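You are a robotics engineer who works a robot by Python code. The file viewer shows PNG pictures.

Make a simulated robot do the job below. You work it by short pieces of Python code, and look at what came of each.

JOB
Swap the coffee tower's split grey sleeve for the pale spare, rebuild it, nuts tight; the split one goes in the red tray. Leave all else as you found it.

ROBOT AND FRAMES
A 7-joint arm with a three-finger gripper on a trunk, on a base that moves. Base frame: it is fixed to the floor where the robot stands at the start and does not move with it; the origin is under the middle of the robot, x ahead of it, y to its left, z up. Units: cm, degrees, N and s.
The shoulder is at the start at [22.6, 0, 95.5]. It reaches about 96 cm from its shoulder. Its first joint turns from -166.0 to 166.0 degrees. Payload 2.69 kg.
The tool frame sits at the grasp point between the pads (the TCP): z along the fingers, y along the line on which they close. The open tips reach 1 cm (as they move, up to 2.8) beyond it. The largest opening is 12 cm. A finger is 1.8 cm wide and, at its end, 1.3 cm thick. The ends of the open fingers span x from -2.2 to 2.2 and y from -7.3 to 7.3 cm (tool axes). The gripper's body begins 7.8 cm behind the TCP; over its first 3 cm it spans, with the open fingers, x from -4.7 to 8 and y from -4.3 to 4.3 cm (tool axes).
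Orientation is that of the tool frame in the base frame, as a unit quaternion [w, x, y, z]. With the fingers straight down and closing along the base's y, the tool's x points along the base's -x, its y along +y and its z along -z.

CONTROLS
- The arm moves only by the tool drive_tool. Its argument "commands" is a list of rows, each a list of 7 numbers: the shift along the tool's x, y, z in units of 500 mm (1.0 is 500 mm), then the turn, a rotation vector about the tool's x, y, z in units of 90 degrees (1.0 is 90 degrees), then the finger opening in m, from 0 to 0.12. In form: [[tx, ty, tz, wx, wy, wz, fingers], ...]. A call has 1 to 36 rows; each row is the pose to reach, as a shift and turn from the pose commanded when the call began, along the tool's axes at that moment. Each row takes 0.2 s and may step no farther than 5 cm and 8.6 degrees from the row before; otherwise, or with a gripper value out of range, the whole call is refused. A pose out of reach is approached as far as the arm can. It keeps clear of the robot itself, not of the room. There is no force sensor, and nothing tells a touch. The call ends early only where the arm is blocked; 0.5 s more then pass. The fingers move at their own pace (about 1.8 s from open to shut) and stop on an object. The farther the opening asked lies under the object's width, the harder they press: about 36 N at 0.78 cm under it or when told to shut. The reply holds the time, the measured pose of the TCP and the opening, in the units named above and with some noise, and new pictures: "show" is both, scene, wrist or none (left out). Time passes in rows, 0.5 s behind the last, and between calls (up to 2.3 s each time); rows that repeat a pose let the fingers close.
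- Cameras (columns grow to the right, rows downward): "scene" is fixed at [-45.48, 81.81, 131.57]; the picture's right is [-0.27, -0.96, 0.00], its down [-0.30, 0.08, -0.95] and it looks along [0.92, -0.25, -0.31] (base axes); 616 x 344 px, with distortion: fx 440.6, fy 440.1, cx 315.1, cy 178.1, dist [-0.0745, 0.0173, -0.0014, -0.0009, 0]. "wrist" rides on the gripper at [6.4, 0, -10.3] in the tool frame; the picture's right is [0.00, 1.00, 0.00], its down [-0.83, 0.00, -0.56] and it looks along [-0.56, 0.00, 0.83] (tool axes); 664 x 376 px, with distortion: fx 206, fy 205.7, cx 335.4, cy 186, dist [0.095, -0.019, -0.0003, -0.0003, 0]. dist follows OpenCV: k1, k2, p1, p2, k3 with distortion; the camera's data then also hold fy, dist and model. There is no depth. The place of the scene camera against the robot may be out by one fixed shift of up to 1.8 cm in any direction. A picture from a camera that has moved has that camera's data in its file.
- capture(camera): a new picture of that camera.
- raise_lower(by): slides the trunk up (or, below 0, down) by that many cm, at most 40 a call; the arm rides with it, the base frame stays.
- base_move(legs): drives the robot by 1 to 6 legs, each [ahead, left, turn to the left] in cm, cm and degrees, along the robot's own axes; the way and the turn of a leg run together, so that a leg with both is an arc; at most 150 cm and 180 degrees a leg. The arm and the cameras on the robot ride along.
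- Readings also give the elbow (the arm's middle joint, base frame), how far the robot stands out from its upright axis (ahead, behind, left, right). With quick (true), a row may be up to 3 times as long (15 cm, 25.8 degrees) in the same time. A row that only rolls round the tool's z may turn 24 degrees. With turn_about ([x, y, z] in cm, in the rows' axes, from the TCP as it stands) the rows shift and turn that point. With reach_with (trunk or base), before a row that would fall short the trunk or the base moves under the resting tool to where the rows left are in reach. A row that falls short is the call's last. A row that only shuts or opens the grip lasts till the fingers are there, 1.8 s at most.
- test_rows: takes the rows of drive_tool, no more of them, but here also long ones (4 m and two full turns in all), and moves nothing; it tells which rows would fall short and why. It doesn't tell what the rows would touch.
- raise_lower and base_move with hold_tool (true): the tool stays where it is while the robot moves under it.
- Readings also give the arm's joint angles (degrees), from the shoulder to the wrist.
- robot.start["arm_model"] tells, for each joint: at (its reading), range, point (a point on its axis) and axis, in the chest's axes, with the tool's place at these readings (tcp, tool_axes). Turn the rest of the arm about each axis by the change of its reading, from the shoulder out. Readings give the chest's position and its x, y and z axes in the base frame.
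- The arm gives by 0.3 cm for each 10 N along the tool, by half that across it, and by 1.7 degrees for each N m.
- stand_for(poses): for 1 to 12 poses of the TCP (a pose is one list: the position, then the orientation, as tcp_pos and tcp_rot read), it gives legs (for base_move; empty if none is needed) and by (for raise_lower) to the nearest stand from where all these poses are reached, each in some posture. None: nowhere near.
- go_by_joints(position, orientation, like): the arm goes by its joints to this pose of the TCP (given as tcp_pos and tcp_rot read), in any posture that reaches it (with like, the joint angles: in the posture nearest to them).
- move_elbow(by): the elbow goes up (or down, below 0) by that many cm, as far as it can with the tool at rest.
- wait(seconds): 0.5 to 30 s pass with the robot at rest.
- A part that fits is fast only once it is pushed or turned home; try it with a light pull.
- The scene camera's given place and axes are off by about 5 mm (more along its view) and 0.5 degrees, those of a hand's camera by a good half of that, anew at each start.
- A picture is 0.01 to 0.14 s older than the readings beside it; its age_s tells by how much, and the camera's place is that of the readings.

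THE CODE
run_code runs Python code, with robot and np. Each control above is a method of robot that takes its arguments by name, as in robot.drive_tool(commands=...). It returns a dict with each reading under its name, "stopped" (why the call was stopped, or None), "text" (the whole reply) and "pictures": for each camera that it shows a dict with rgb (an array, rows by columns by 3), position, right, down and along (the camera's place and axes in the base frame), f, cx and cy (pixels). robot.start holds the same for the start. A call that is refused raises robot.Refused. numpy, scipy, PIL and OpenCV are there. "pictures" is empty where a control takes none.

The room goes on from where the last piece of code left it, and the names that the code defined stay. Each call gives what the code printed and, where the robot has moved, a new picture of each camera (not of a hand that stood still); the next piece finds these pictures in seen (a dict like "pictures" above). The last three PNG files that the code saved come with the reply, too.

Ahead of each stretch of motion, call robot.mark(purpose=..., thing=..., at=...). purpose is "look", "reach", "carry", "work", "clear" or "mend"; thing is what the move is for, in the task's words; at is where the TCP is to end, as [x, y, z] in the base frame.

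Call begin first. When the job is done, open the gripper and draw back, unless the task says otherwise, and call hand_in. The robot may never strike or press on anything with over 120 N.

Request:
begin()

```text
The code runs in /workdir/runs/start0.
time: 0.0
tcp_pos: [54.12, -0.57, 100.07]
tcp_rot: [0.0, -0.001, 1.0, 0.0]
grip_width: 12.01
joint angles: [-61.5, 104.7, 50.1, 119.8, 54.5, 114.3, 108.5]
elbow: [41.17, 28.92, 106.77]
trunk travel left (down, up): [-53.2, 8.1]
robot x, y, heading: [0.26, 0.22, -0.2]
stands out: [58.8, 30.6, 35.8, 30.6]
chest position: [12.66, -0.06, 95.6]
chest axes: [[1.0, 0.0, 0.0], [0.0, 1.0, 0.0], [0.0, 0.0, 1.0]]
at 0 s; pictures: scene, wrist
```

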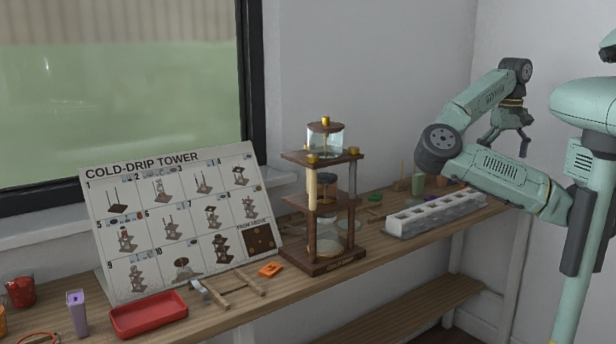

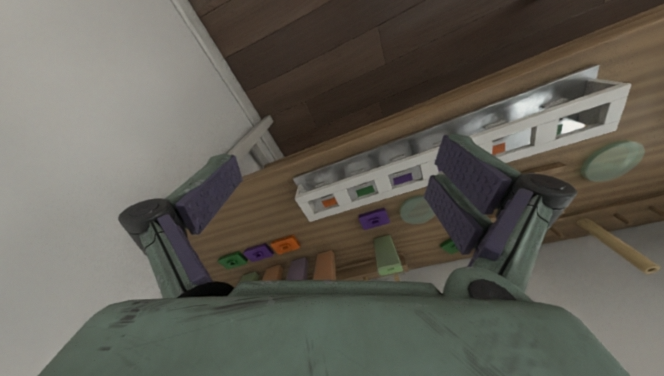

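```python
from PIL import Image
import cv2, os
print(robot.start.keys())
for k,v in robot.start.items():
    if k not in ('pictures','text'): print(k,v)
for c,p in robot.start['pictures'].items():
    print(c,{k:v for k,v in p.items() if k!='rgb'})
def up(img,box,s,name):
    x0,y0,x1,y1=box
    im=cv2.resize(img[y0:y1,x0:x1],None,fx=s,fy=s,interpolation=cv2.INTER_CUBIC)
    Image.fromarray(im).save(name)
S=robot.start['pictures']['scene']['rgb']
up(S,(70,130,300,320),6,'a.png')
up(S,(250,100,420,300),6,'b.png')
up(S,(0,0,616,344),2.5,'c.png')
print(os.getcwd(), os.listdir('.'))
```

```text
dict_keys(['stopped', 'text', 'time', 'tcp_pos', 'tcp_rot', 'grip_width', 'joint angles', 'elbow', 'trunk travel left (down, up)', 'robot x, y, heading', 'stands out', 'chest position', 'chest axes', 'pictures', 'arm_model'])
stopped None
time 0.0
tcp_pos [54.12, -0.57, 100.07]
tcp_rot [0.0, -0.001, 1.0, 0.0]
grip_width 12.01
joint angles [-61.5, 104.7, 50.1, 119.8, 54.5, 114.3, 108.5]
elbow [41.17, 28.92, 106.77]
trunk travel left (down, up) [-53.2, 8.1]
robot x, y, heading [0.26, 0.22, -0.2]
stands out [58.8, 30.6, 35.8, 30.6]
chest position [12.66, -0.06, 95.6]
chest axes [[1.0, 0.0, 0.0], [0.0, 1.0, 0.0], [0.0, 0.0, 1.0]]
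arm_model {'at': [-61.52, 104.69, 50.07, 119.82, 54.55, 114.35, 108.49], 'range': [[-164.0, 164.0], [-66.0, 124.0], [-147.0, 147.0], [2.0, 147.0], [-164.0, 164.0], [-115.0, 115.0], [-172.0, 172.0]], 'point': [[10.0, 0.0, 10.0], [10.0, 0.0, 0.0], [14.98, 9.18, 2.74], [28.71, 28.81, 11.32], [34.49, 20.57, 17.94], [41.54, -0.59, 28.04], [41.54, -0.59, 21.04]], 'axis': [[0.0, 0.0, -1.0], [0.879, -0.4769, 0.0], [0.4613, 0.8502, 0.2537], [0.6569, -0.1351, -0.7418], [0.288, -0.8643, 0.4124], [0.9486, 0.3164, 0.0005], [0.0006, 0.0, -1.0]], 'slides': [False, False, False, False, False, False, False], 'tcp': [41.55, -0.59, 4.5], 'tool_axes': [[-1.0, 0.0008, -0.0006], [0.0008, 1.0, 0.0], [0.0006, 0.0, -1.0]]}
scene {'position': array([-45.48,  81.81, 131.57]), 'right': array([-0.2671, -0.9637,  0.    ]), 'down': array([-0.2989,  0.0828, -0.9507]), 'along': array([ 0.9161, -0.2539, -0.3102]), 'f': 440.6, 'cx': 315.1, 'cy': 178.1, 'fy': 440.1, 'dist': array([-0.0745,  0.0173, -0.0014, -0.0009,  0.    ]), 'model': 'radial', 'age_s': 0.056}
wrist {'position': array([ 47.82,  -0.69, 110.36]), 'right': array([-4.6e-03,  1.0e+00,  6.0e-04]), 'down': array([0.8314, 0.0034, 0.5557]), 'along': array([ 0.5557,  0.003 , -0.8314]), 'f': 206.0, 'cx': 335.4, 'cy': 186.0, 'fy': 205.7, 'dist': array([ 0.095 , -0.019 , -0.0003, -0.0003,  0.    ]), 'model': 'radial', 'age_s': 0.053}
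/workdir/runs/start0 ['now.json', '.link', '.new', 'a.png', '.mark', 'c.png', '.shown', 'printed.txt', 'pics', 'b.png']
at 0 s; pictures: a.png, b.png, c.png
```

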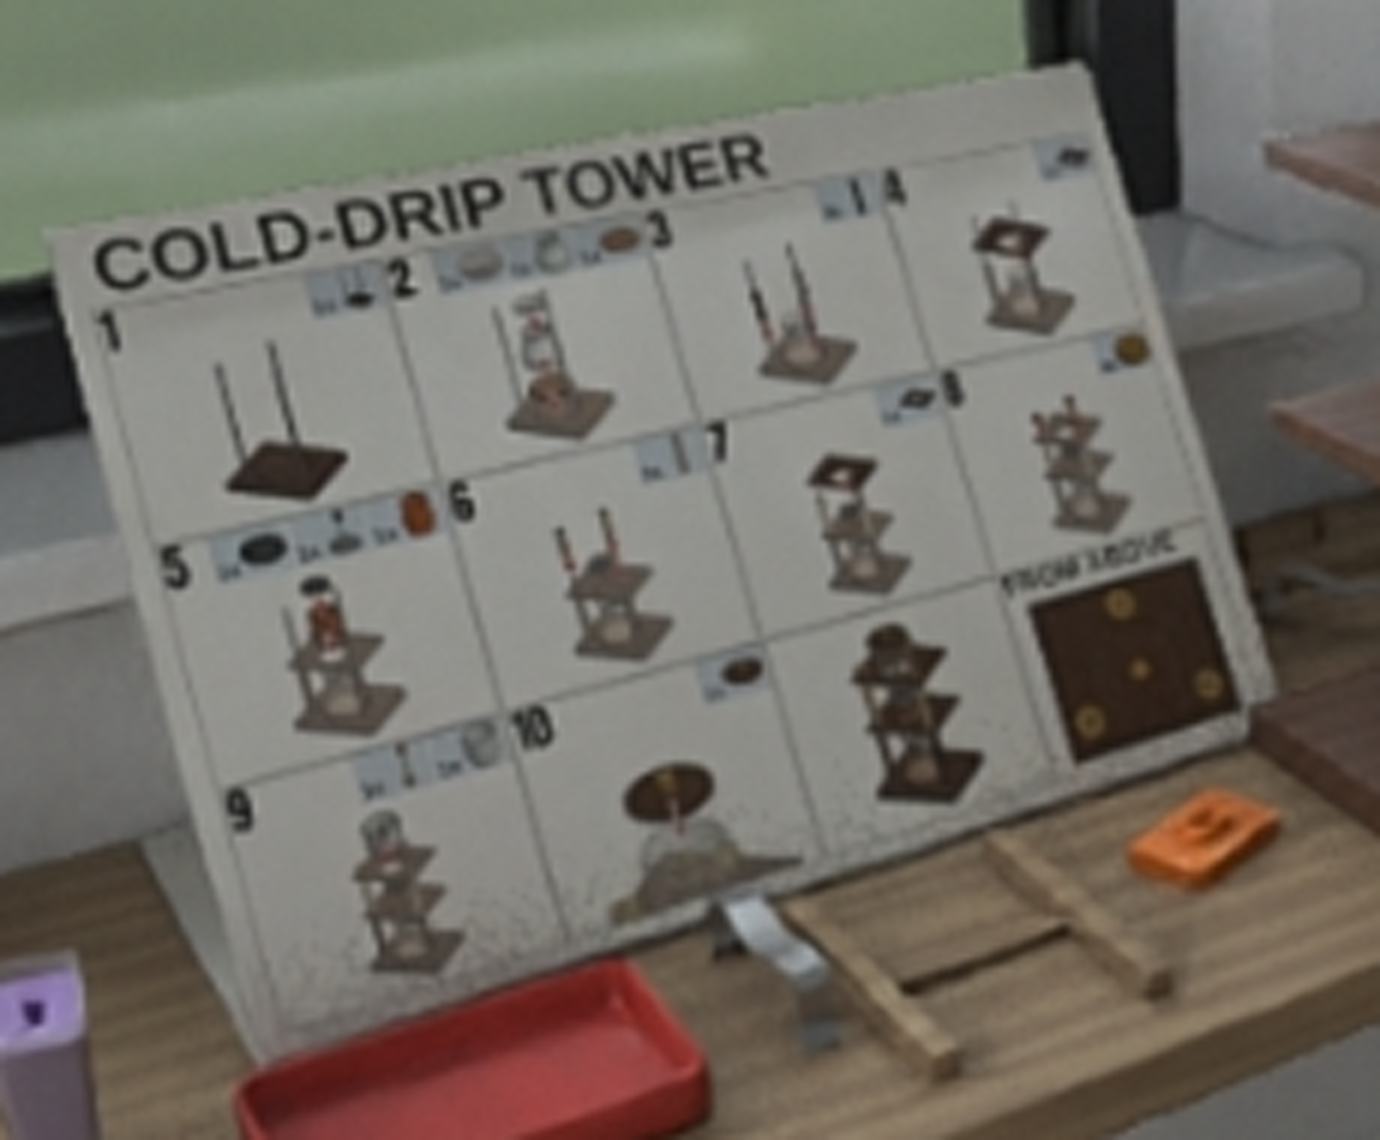

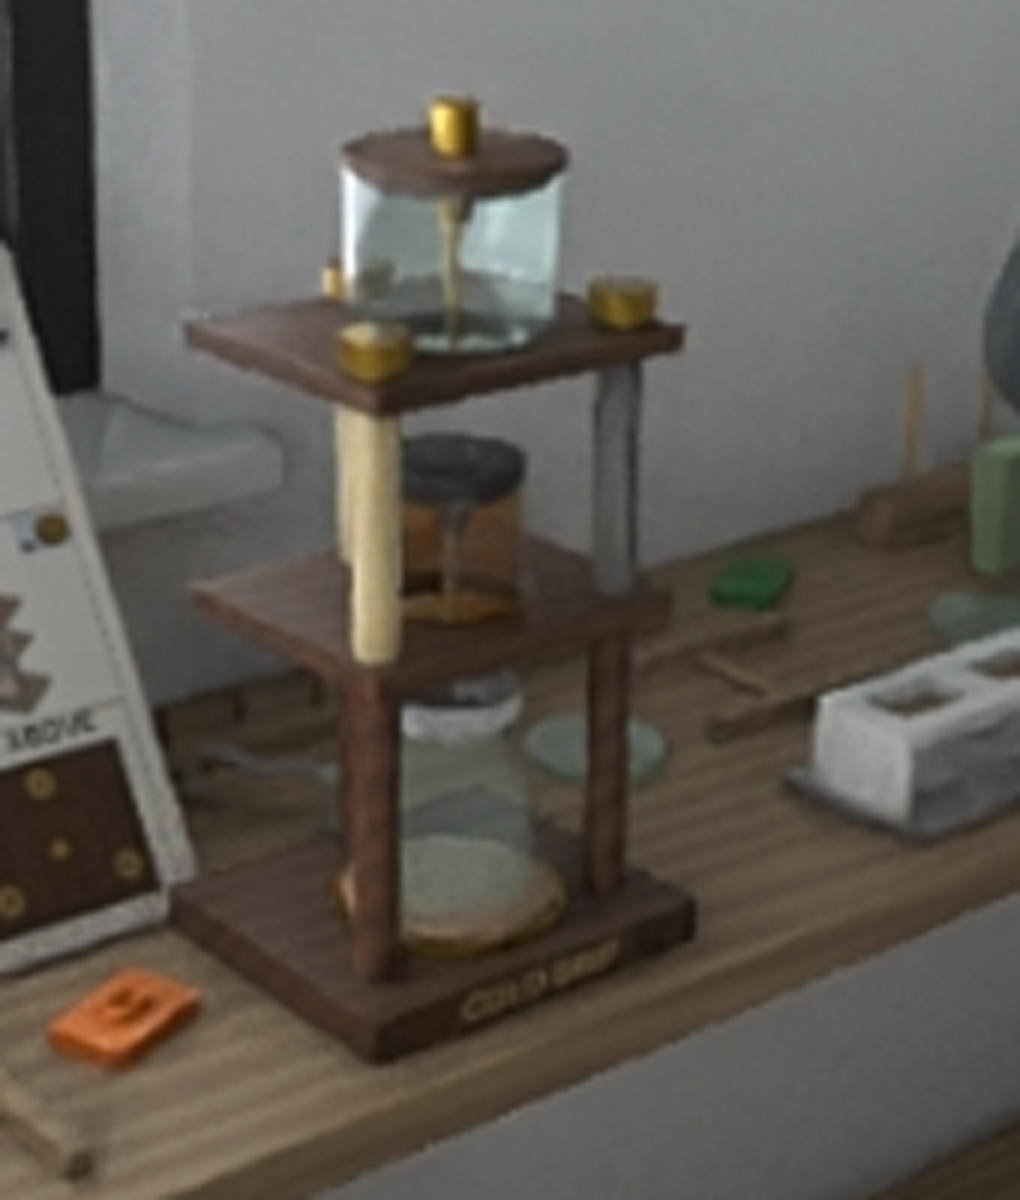

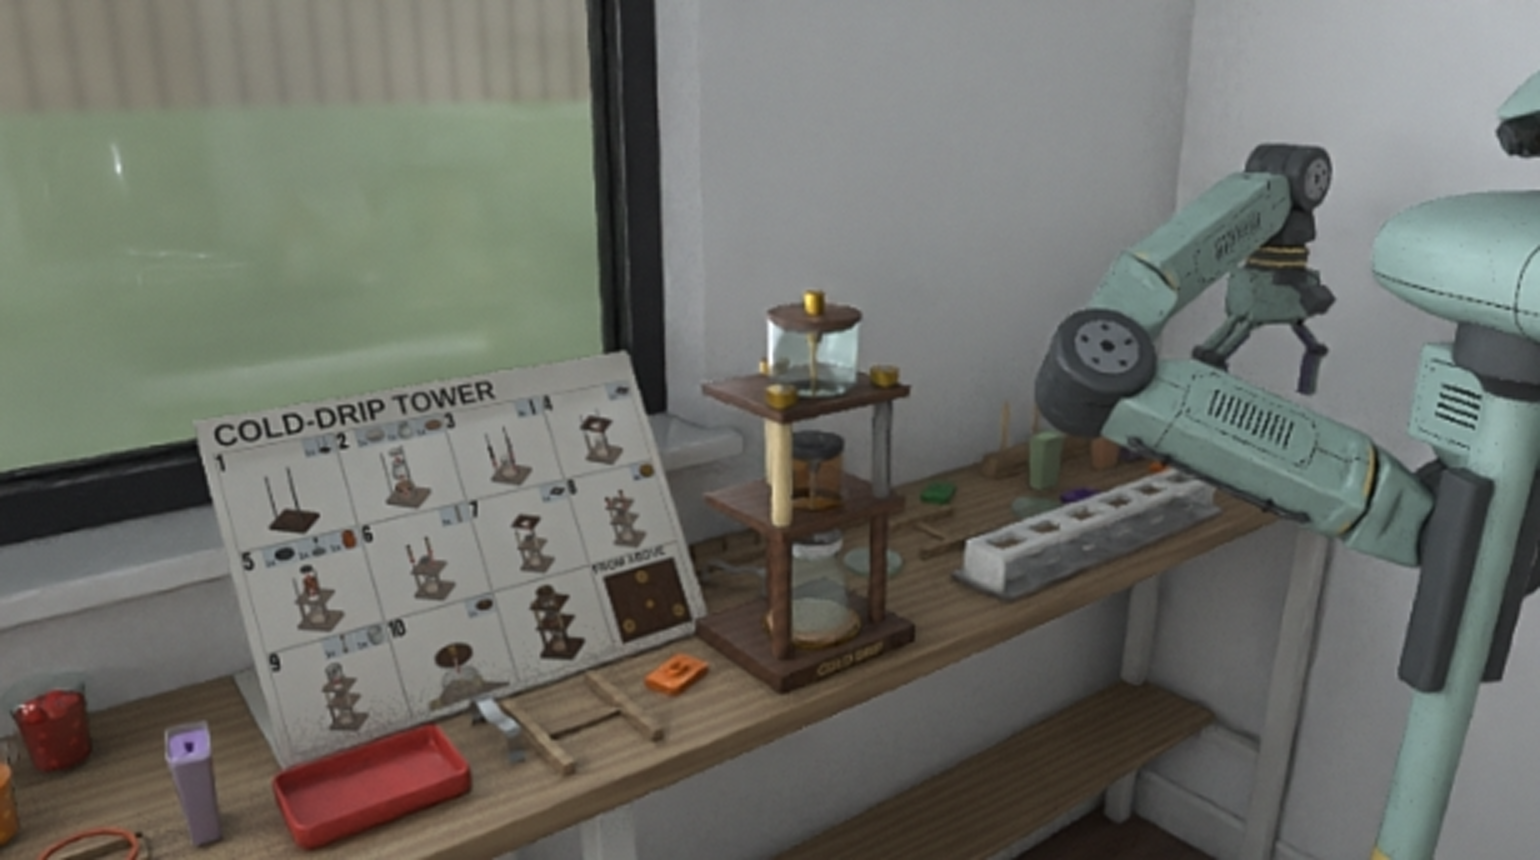

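```python
def avg(cam,n=8):
    ims=[]
    for i in range(n):
        r=robot.capture(camera=cam)
        p=r['pictures'][cam]; ims.append(p['rgb'].astype(np.float32))
    q=dict(p); q['rgb']=np.clip(np.mean(ims,0)+.5,0,255).astype(np.uint8); q['f32']=np.mean(ims,0)
    return q
S0=avg('scene',10); W0=avg('wrist',6)
def up(img,box,s,name,gam=1.0):
    x0,y0,x1,y1=box
    im=cv2.resize(img[y0:y1,x0:x1],None,fx=s,fy=s,interpolation=cv2.INTER_LANCZOS4)
    if gam!=1: im=(255*(im/255.)**gam).astype(np.uint8)
    Image.fromarray(im).save(name)
up(W0['rgb'][::-1,::-1].copy(),(0,0,664,376),2.4,'a.png',0.8)
up(S0['rgb'],(340,140,520,260),8,'b.png',0.8)
up(S0['rgb'],(0,240,300,344),5,'c.png',0.8)
print(robot.capture(camera='scene')['text'])
```

```text
taken
at 0 s; pictures: a.png, b.png, c.png
```

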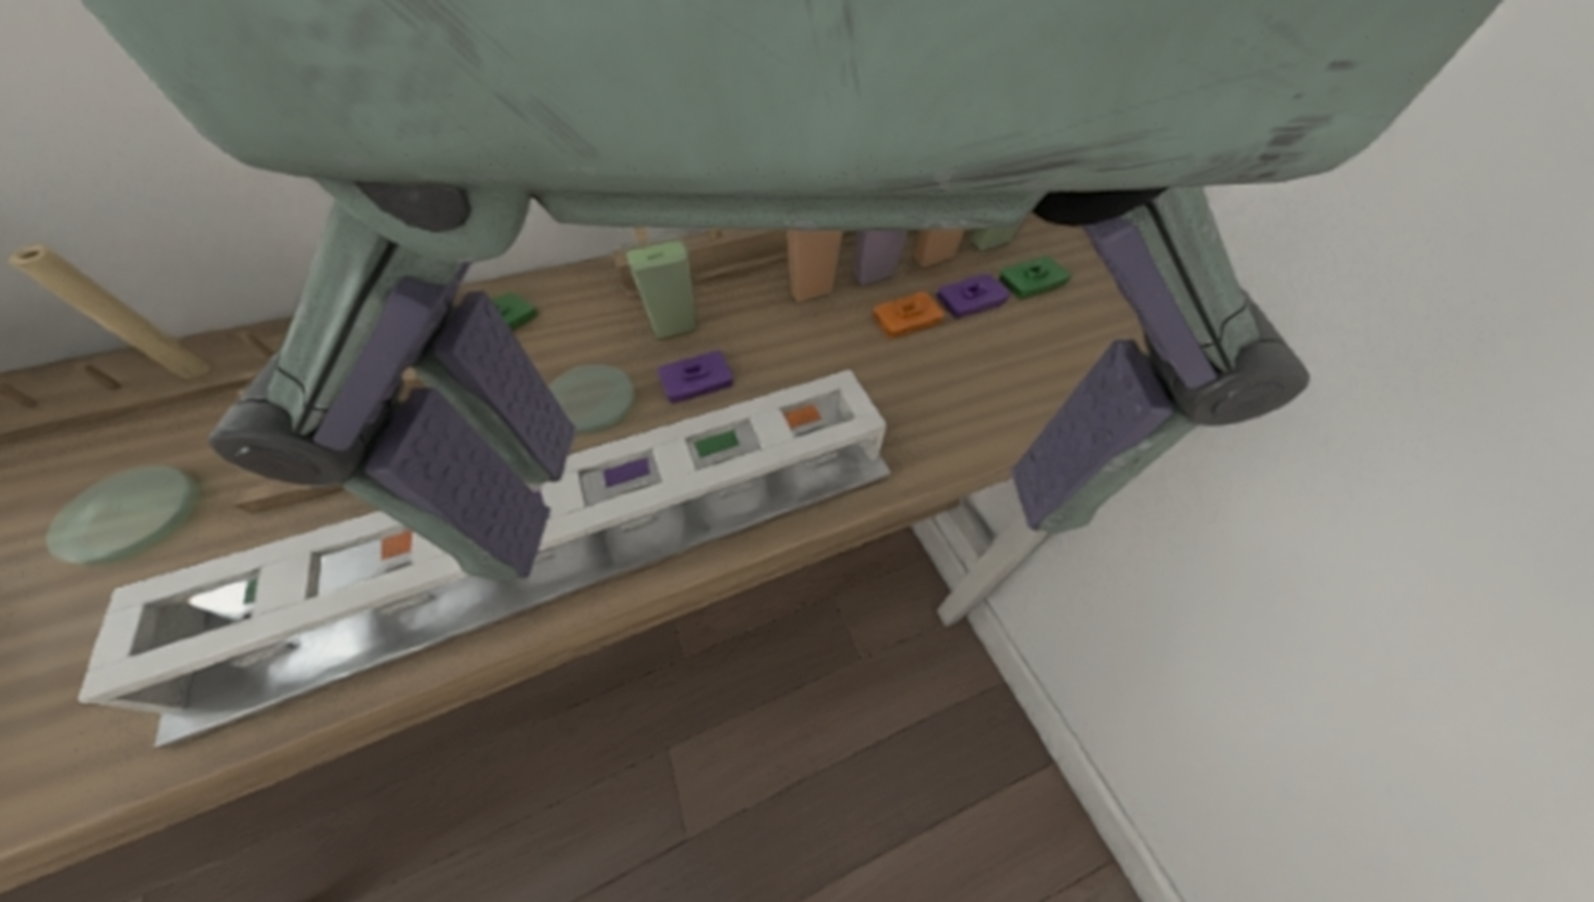

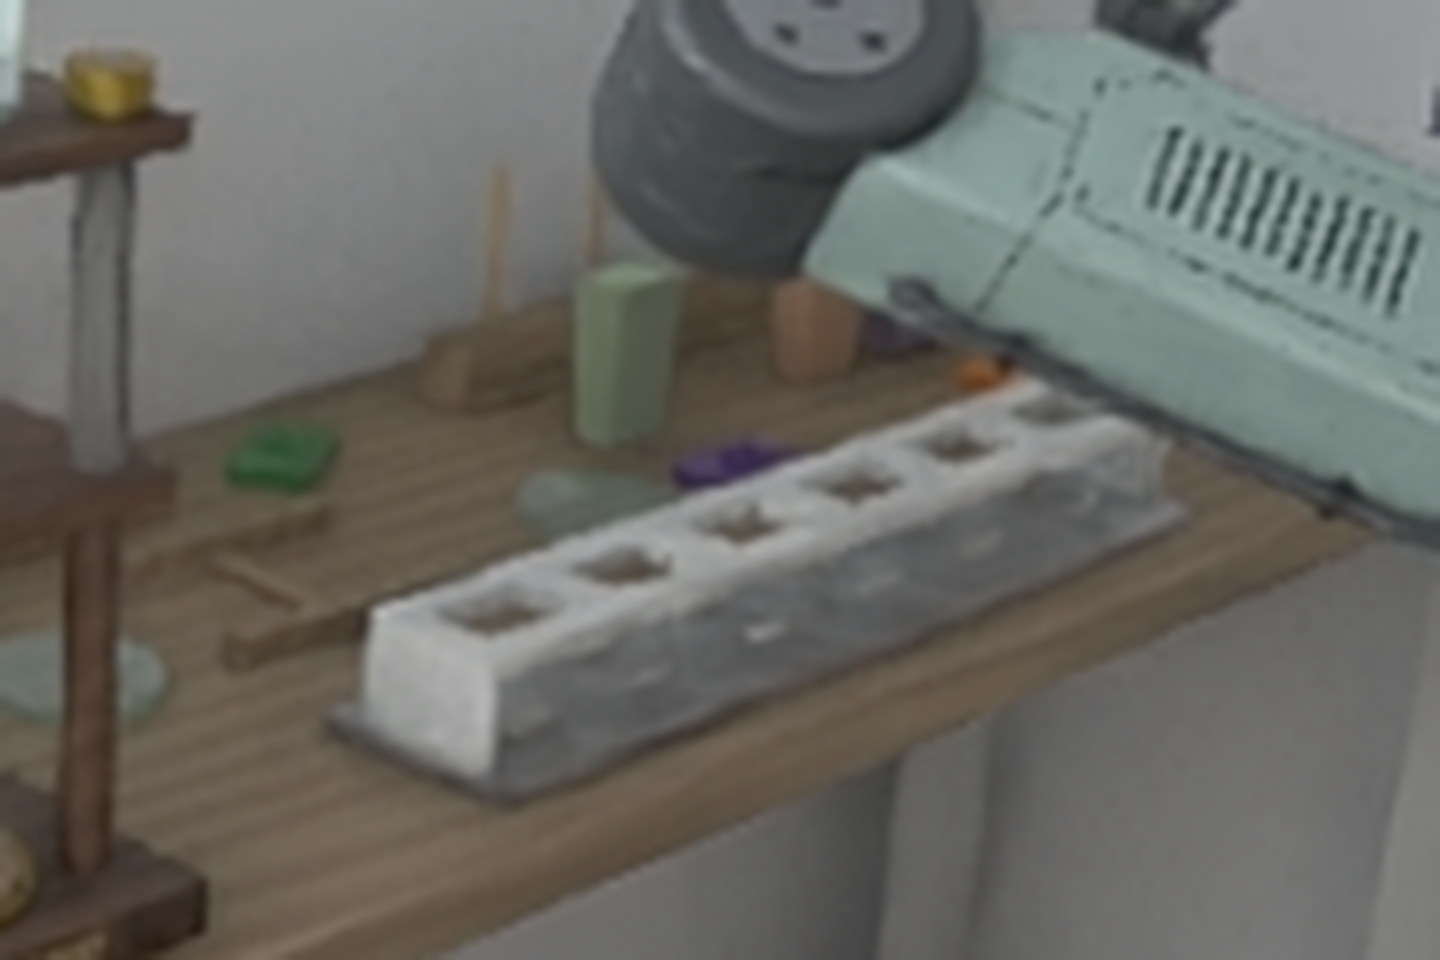

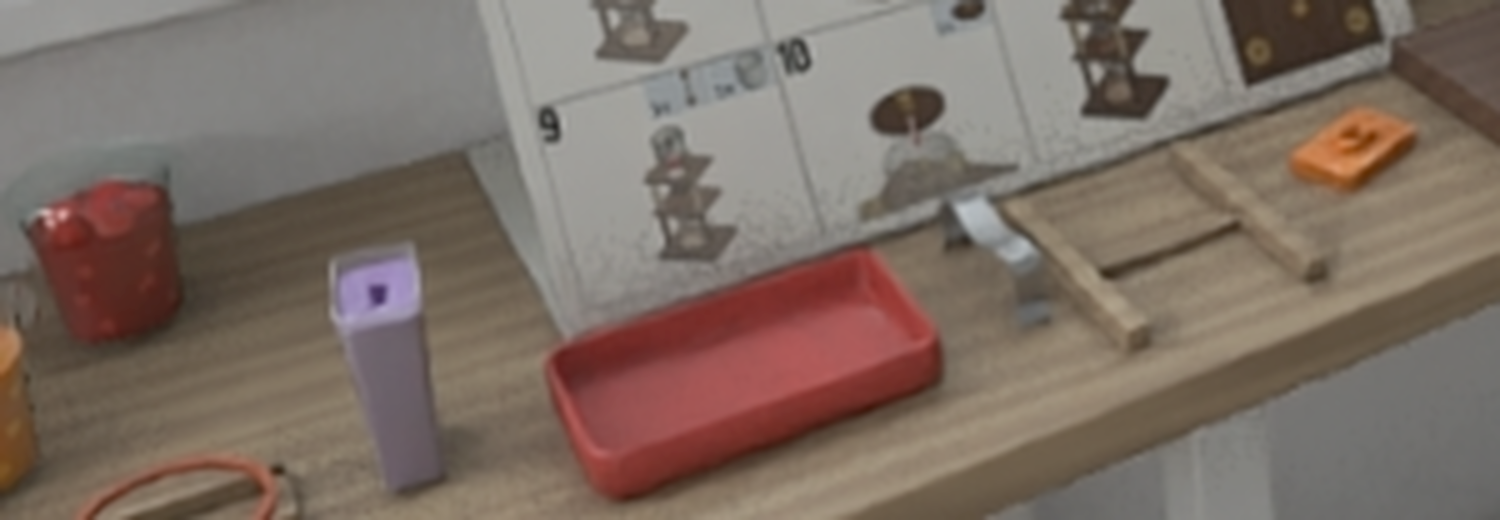

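```python
from scipy.spatial.transform import Rotation as Rot
from scipy.optimize import least_squares
np.set_printoptions(precision=2,suppress=True,linewidth=150)
def Kmat(p): return np.array([[p['f'],0,p['cx']],[0,p.get('fy',p['f']),p['cy']],[0,0,1.]])
def ray(p,uv):
    n=cv2.undistortPointsIter(np.array(uv,float).reshape(1,1,2),Kmat(p),np.array(p['dist'],float),None,None,(3,100,1e-10)).ravel()
    d=n[0]*np.array(p['right'])+n[1]*np.array(p['down'])+np.array(p['along'])
    return np.array(p['position'],float),d/np.linalg.norm(d)
def proj(p,X):
    X=np.atleast_2d(np.array(X,float))-np.array(p['position'])
    c=np.stack([X@p['right'],X@p['down'],X@p['along']],1)
    x=c[:,0]/c[:,2];y=c[:,1]/c[:,2];r2=x*x+y*y
    k1,k2,p1,p2,k3=p['dist']
    f=1+k1*r2+k2*r2**2+k3*r2**3
    xd=x*f+2*p1*x*y+p2*(r2+2*x*x); yd=y*f+p1*(r2+2*y*y)+2*p2*x*y
    return np.stack([p['f']*xd+p['cx'],p['fy']*yd+p['cy']],1)
def onz(p,uv,z):
    o,d=ray(p,uv); return o+d*(z-o[2])/d[2]
def tri(*obs):
    A=np.zeros((3,3));b=np.zeros(3);rs=[ray(p,uv) for p,uv in obs]
    for o,d in rs:
        M=np.eye(3)-np.outer(d,d);A+=M;b+=M@o
    X=np.linalg.solve(A,b)
    return X,[round(float(np.linalg.norm(np.cross(X-o,d))),2) for o,d in rs]
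def wflip(x,y,s=2.4): return (663-((x+.5)/s-.5),375-((y+.5)/s-.5))
def cr(x,y,box,s): return (box[0]+(x+.5)/s-.5,box[1]+(y+.5)/s-.5)
B=(340,140)
print('mould top corner front-left',tri((W0,wflip(81,698)),(S0,cr(497,660,B,8))))
print('mould top corner back-left',tri((W0,wflip(115,592)),(S0,cr(372,610,B,8))))
print('mould base front-left',tri((W0,wflip(157,745)),(S0,cr(510,800,B,8))))
print('mould base front-right',tri((W0,wflip(888,472)),(S0,cr(1187,515,B,8))))
print('coaster',tri((W0,wflip(124,514)),(S0,cr(595,745,(250,100),6))))
print('green top',tri((W0,wflip(657,255)),(S0,cr(628,275,B,8))))
print('H end',tri((W0,wflip(242,505)),(S0,cr(232,652,B,8))))
```

```text
mould top corner front-left (array([52.21, 30.74, 84.04]), [0.03, 0.03])
mould top corner back-left (array([57.13, 32.99, 84.  ]), [0.1, 0.1])
mould base front-left (array([50.69, 30.74, 79.63]), [0.08, 0.08])
mould base front-right (array([66.98, -7.95, 79.45]), [0.04, 0.04])
coaster (array([63.68, 41.45, 79.79]), [0.14, 0.14])
green top (array([82.77,  9.7 , 86.33]), [0.12, 0.12])
H end (array([64.33, 35.09, 79.64]), [0.1, 0.1])
at 0 s; pictures: none, as the robot has not moved
```

```python
ZT=79.4
th=np.radians(22.8); U=np.array([np.cos(th),np.sin(th),0]); V=np.array([-np.sin(th),np.cos(th),0]); EZ=np.array([0,0,1.])
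def uv(X): X=np.array(X,float); return np.array([X@U,X@V,X[2]])
def xy(u,v,z): return u*U+v*V+z*EZ
def ortho(p,z,ur,vr,s=10,grid=5):
    us=np.arange(ur[1],ur[0],-1/s); vs=np.arange(vr[1],vr[0],-1/s)
    uu,vv=np.meshgrid(us,vs,indexing='ij')
    X=uu[...,None]*U+vv[...,None]*V+z*EZ
    q=proj(p,X.reshape(-1,3)).reshape(len(us),len(vs),2).astype(np.float32)
    c=(X-np.array(p['position'])); a=c@p['along']; 
    bad=(a<=0)|(np.hypot(c@p['right'],c@p['down'])/np.maximum(a,1e-6)>1.9)
    q[bad]=-10
    im=cv2.remap(p['rgb'],q[...,0],q[...,1],cv2.INTER_CUBIC)
    im=(255*(im/255.)**0.8).astype(np.uint8)
    if grid:
        ov=im.copy()
        for g in range(int(np.ceil(ur[0]/grid))*grid,int(ur[1])+1,grid):
            y=int((ur[1]-g)*s); cv2.line(ov,(0,y),(im.shape[1],y),(255,255,0),1); cv2.putText(im,str(g),(2,y-2),0,.45,(255,255,0),1);cv2.putText(ov,str(g),(2,y-2),0,.45,(255,255,0),1)
        for g in range(int(np.ceil(vr[0]/grid))*grid,int(vr[1])+1,grid):
            x=int((vr[1]-g)*s); cv2.line(ov,(x,0),(x,im.shape[0]),(255,255,0),1); cv2.putText(im,str(g),(x+2,12),0,.45,(255,255,0),1);cv2.putText(ov,str(g),(x+2,12),0,.45,(255,255,0),1)
        im=cv2.addWeighted(im,.75,ov,.25,0)
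    return im
Image.fromarray(ortho(S0,ZT,(45,105),(-50,110),10)).save('a.png')
Image.fromarray(ortho(W0,ZT,(45,105),(-70,50),12)).save('b.png')
Bb=(250,100)
for n,pt in dict(base_front_left_bot=(378,1062),base_front_right_bot=(695,935),base_back_left_bot=(172,925)).items():
    X=onz(S0,cr(*pt,Bb,6),ZT); print(n,X,uv(X))
up(S0['rgb'],(270,105,380,205),11,'c.png',0.8)
```

```text
base_front_left_bot [39.2  58.93 79.4 ] [58.97 39.13 79.4 ]
base_front_right_bot [45.42 43.63 79.4 ] [58.77 22.62 79.4 ]
base_back_left_bot [52.11 64.34 79.4 ] [72.97 39.12 79.4 ]
at 0 s; pictures: a.png, b.png, c.png
```

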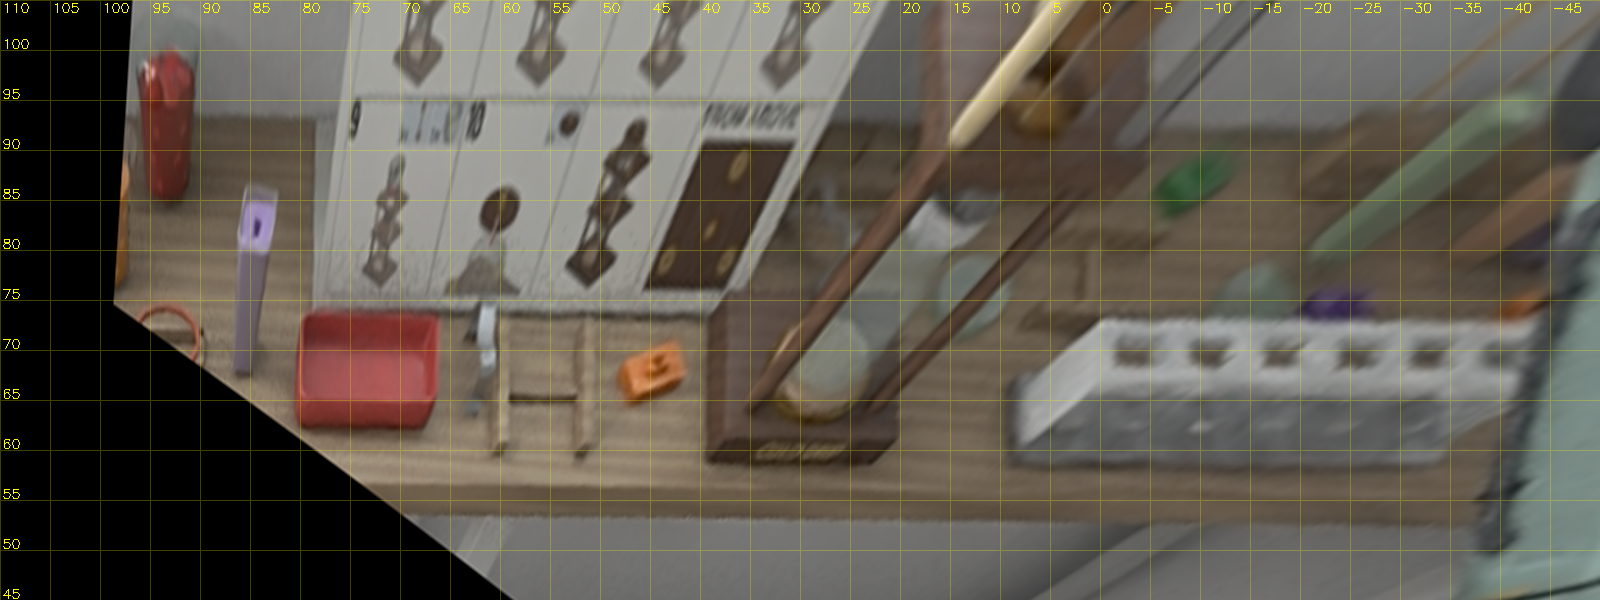

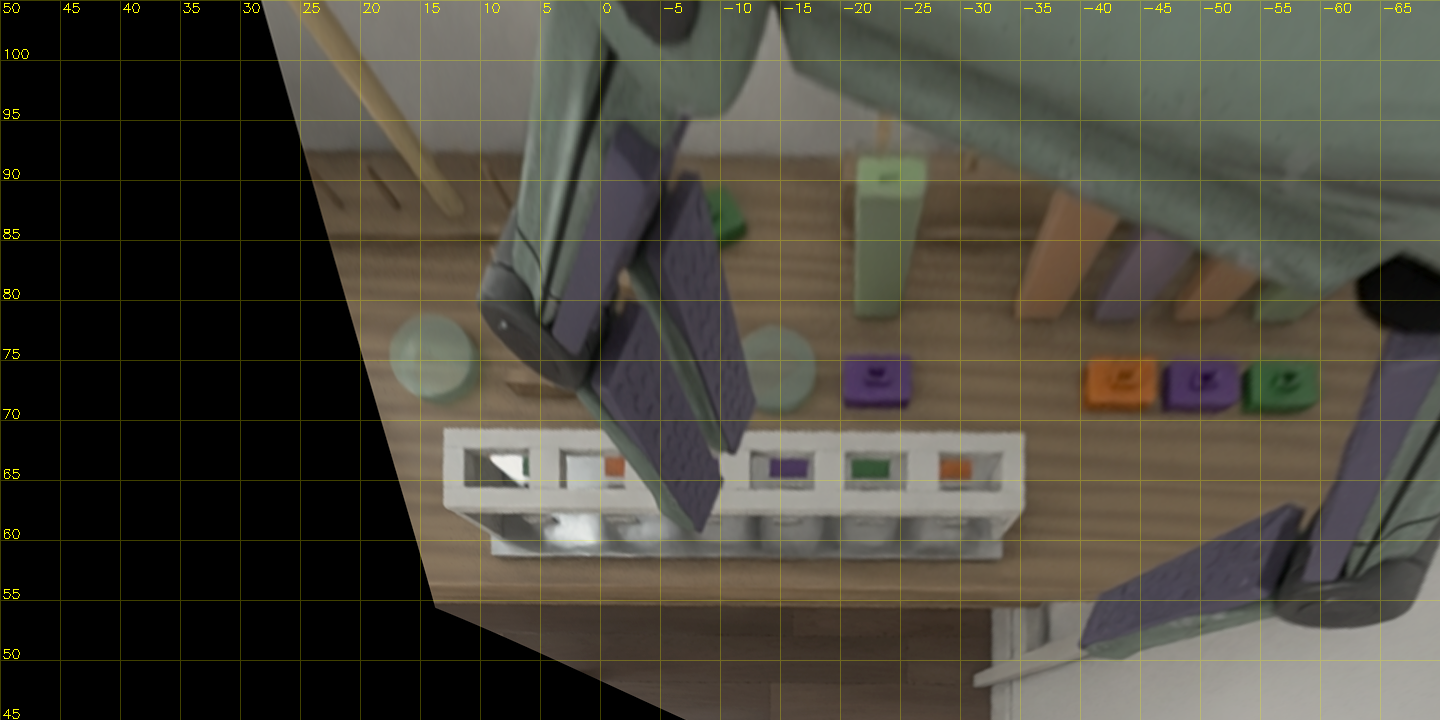

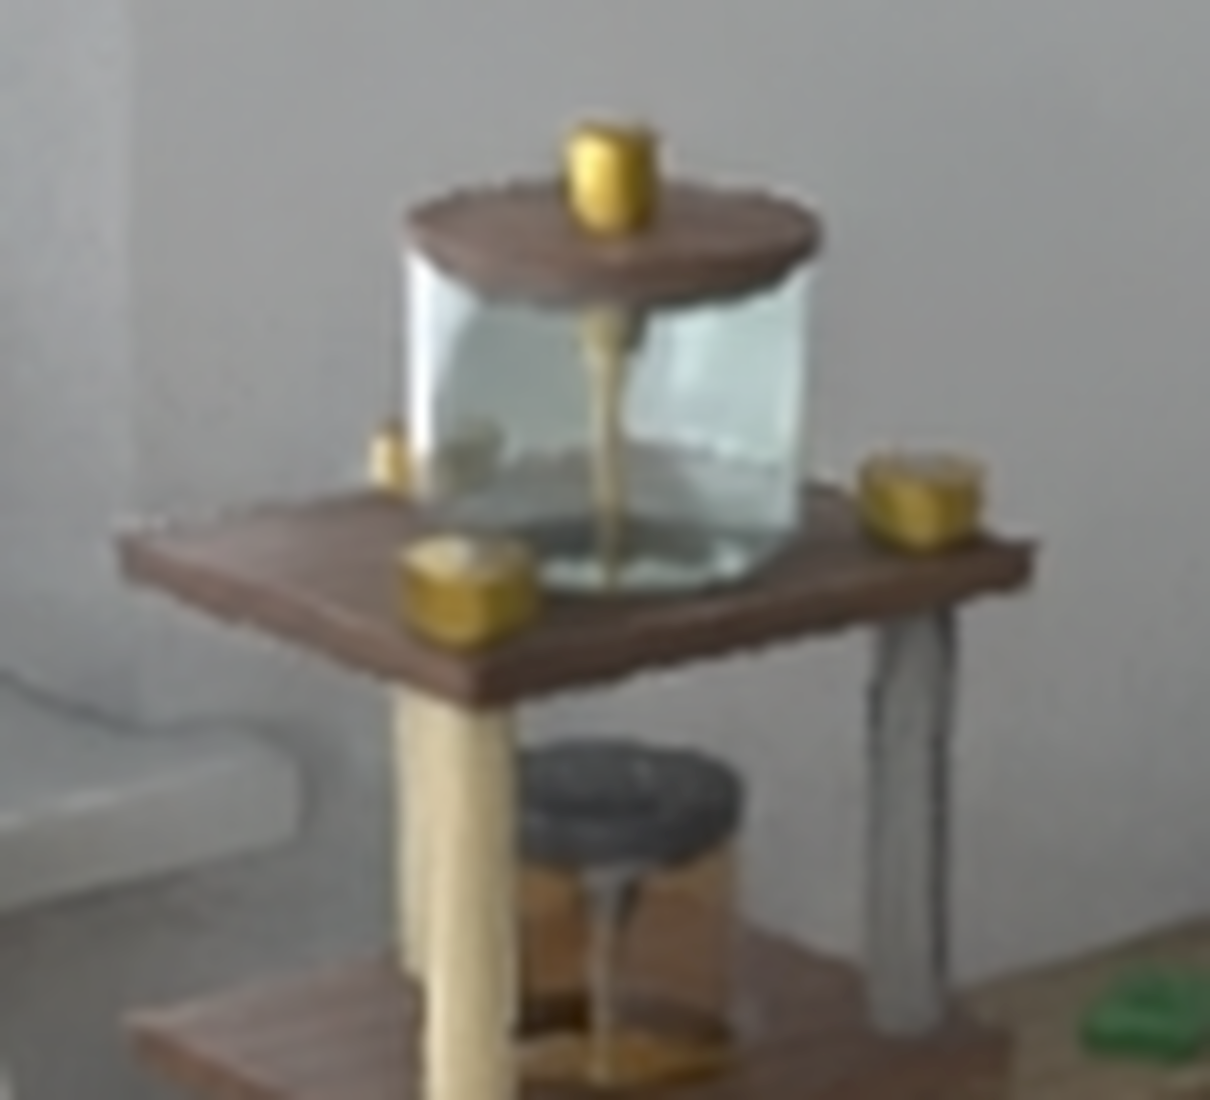

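```python
def onu(p,uv_,u):
    o,d=ray(p,uv_); return uv(o+d*(u-o@U)/(d@U))
def onv(p,uv_,v):
    o,d=ray(p,uv_); return uv(o+d*(v-o@V)/(d@V))
C=(270,105)
for n,pt in dict(top_FL_top=(478,660),top_FL_bot=(478,708),top_FR_top=(1035,545),top_FR_bot=(1033,588)).items():
    print(n,[onu(S0,cr(*pt,C,11),u) for u in (58.9,59.4,60)])
print('top BL', [onv(S0,cr(118,540,C,11),v) for v in (39.1,38.6)])
for n,pt in dict(nutFL_top=(470,555),nutFR_top=(922,470),slvFR_bot=(905,1025),).items():
    print(n,[onu(S0,cr(*pt,C,11),u) for u in (61,61.5,62)])
for n,pt in dict(knob_top=(612,133),knob_bot=(612,222),lid=(612,222),lidL=(405,222),lidR=(823,225),jarL=(418,520),jarR=(800,520),knobL=(567,170),knobR=(657,170),blacklid=(612,785)).items():
    print(n,[onu(S0,cr(*pt,C,11),u) for u in (65,65.5,66)])
for n,pt in dict(base_FL_top=(378,1022),base_FR_top=(695,895),mid_FL_top=(378,680),mid_FR_top=(672,595)).items():
    print(n,[onu(S0,cr(*pt,Bb,6),u) for u in (58.9,59.4,60)])
for n,pt in dict(postFL=(374,972),postFR=(605,888)).items():
    print(n,[uv(onz(S0,cr(*pt,Bb,6),z)) for z in (81.2,81.4,81.6)])
# rectify sheet
src=np.float32([cr(50,232,(70,130),6),cr(1085,62,(70,130),6),cr(1280,720,(70,130),6),cr(272,1075,(70,130),6)])
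H=cv2.getPerspectiveTransform(src,np.float32([[0,0],[1600,0],[1600,1250],[0,1250]]))
im=cv2.warpPerspective(S0['f32'],H,(1600,1250),flags=cv2.INTER_LANCZOS4)
im=im+1.0*(im-cv2.GaussianBlur(im,(0,0),7))
Image.fromarray(np.clip(im*1.3,0,255).astype(np.uint8)).save('a.png')
```

```text
top_FL_top [array([ 58.9 ,  39.02, 105.9 ]), array([ 59.4 ,  38.63, 105.72]), array([ 60.  ,  38.16, 105.5 ])]
top_FL_bot [array([ 58.9 ,  39.03, 104.96]), array([ 59.4 ,  38.64, 104.77]), array([ 60.  ,  38.17, 104.53])]
top_FR_top [array([ 58.9 ,  24.41, 105.73]), array([ 59.4 ,  23.92, 105.55]), array([ 60.  ,  23.32, 105.32])]
top_FR_bot [array([ 58.9 ,  24.43, 104.81]), array([ 59.4 ,  23.93, 104.62]), array([ 60.  ,  23.33, 104.39])]
top BL [array([ 70.9 ,  39.1 , 105.75]), array([ 71.65,  38.6 , 105.51])]
nutFL_top [array([ 61.  ,  37.57, 107.27]), array([ 61.5 ,  37.19, 107.1 ]), array([ 62.  ,  36.8 , 106.93])]
nutFR_top [array([ 61.  ,  25.69, 107.11]), array([ 61.5 ,  25.22, 106.94]), array([ 62.  ,  24.74, 106.77])]
slvFR_bot [array([61.  , 25.74, 94.83]), array([61.5 , 25.26, 94.57]), array([62.  , 24.79, 94.31])]
knob_top [array([ 65.  ,  30.79, 114.16]), array([ 65.5 ,  30.37, 114.04]), array([ 66.  ,  29.96, 113.93])]
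knob_bot [array([ 65.  ,  30.77, 112.32]), array([ 65.5 ,  30.36, 112.2 ]), array([ 66.  ,  29.94, 112.07])]
lid [array([ 65.  ,  30.77, 112.32]), array([ 65.5 ,  30.36, 112.2 ]), array([ 66.  ,  29.94, 112.07])]
lidL [array([ 65.  ,  36.07, 112.97]), array([ 65.5 ,  35.69, 112.85]), array([ 66.  ,  35.31, 112.72])]
lidR [array([ 65.  ,  24.97, 111.55]), array([ 65.5 ,  24.52, 111.42]), array([ 66.  ,  24.07, 111.29])]
jarL [array([ 65.  ,  35.78, 106.85]), array([ 65.5 ,  35.4 , 106.69]), array([ 66.  ,  35.02, 106.52])]
jarR [array([ 65.  ,  25.47, 105.18]), array([ 65.5 ,  25.02, 105.01]), array([ 66.  ,  24.57, 104.83])]
knobL [array([ 65.  ,  31.96, 113.53]), array([ 65.5 ,  31.55, 113.41]), array([ 66.  ,  31.15, 113.29])]
knobR [array([ 65.  ,  29.58, 113.26]), array([ 65.5 ,  29.16, 113.14]), array([ 66.  ,  28.74, 113.02])]
blacklid [array([ 65.  ,  30.66, 100.23]), array([ 65.5 ,  30.25, 100.02]), array([66.  , 29.83, 99.81])]
base_FL_top [array([58.9 , 39.19, 81.17]), array([59.4 , 38.8 , 80.81]), array([60.  , 38.33, 80.37])]
base_FR_top [array([58.9 , 22.59, 81.19]), array([59.4 , 22.08, 80.83]), array([60.  , 21.47, 80.39])]
mid_FL_top [array([58.9 , 39.16, 95.09]), array([59.4 , 38.77, 94.83]), array([60.  , 38.3 , 94.51])]
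mid_FR_top [array([58.9 , 24.56, 94.91]), array([59.4 , 24.07, 94.65]), array([60.  , 23.47, 94.33])]
postFL [array([62.  , 36.96, 81.2 ]), array([61.71, 37.19, 81.4 ]), array([61.43, 37.41, 81.6 ])]
postFR [array([61.68, 25.08, 81.2 ]), array([61.39, 25.35, 81.4 ]), array([61.11, 25.62, 81.6 ])]
at 0 s; pictures: a.png
```

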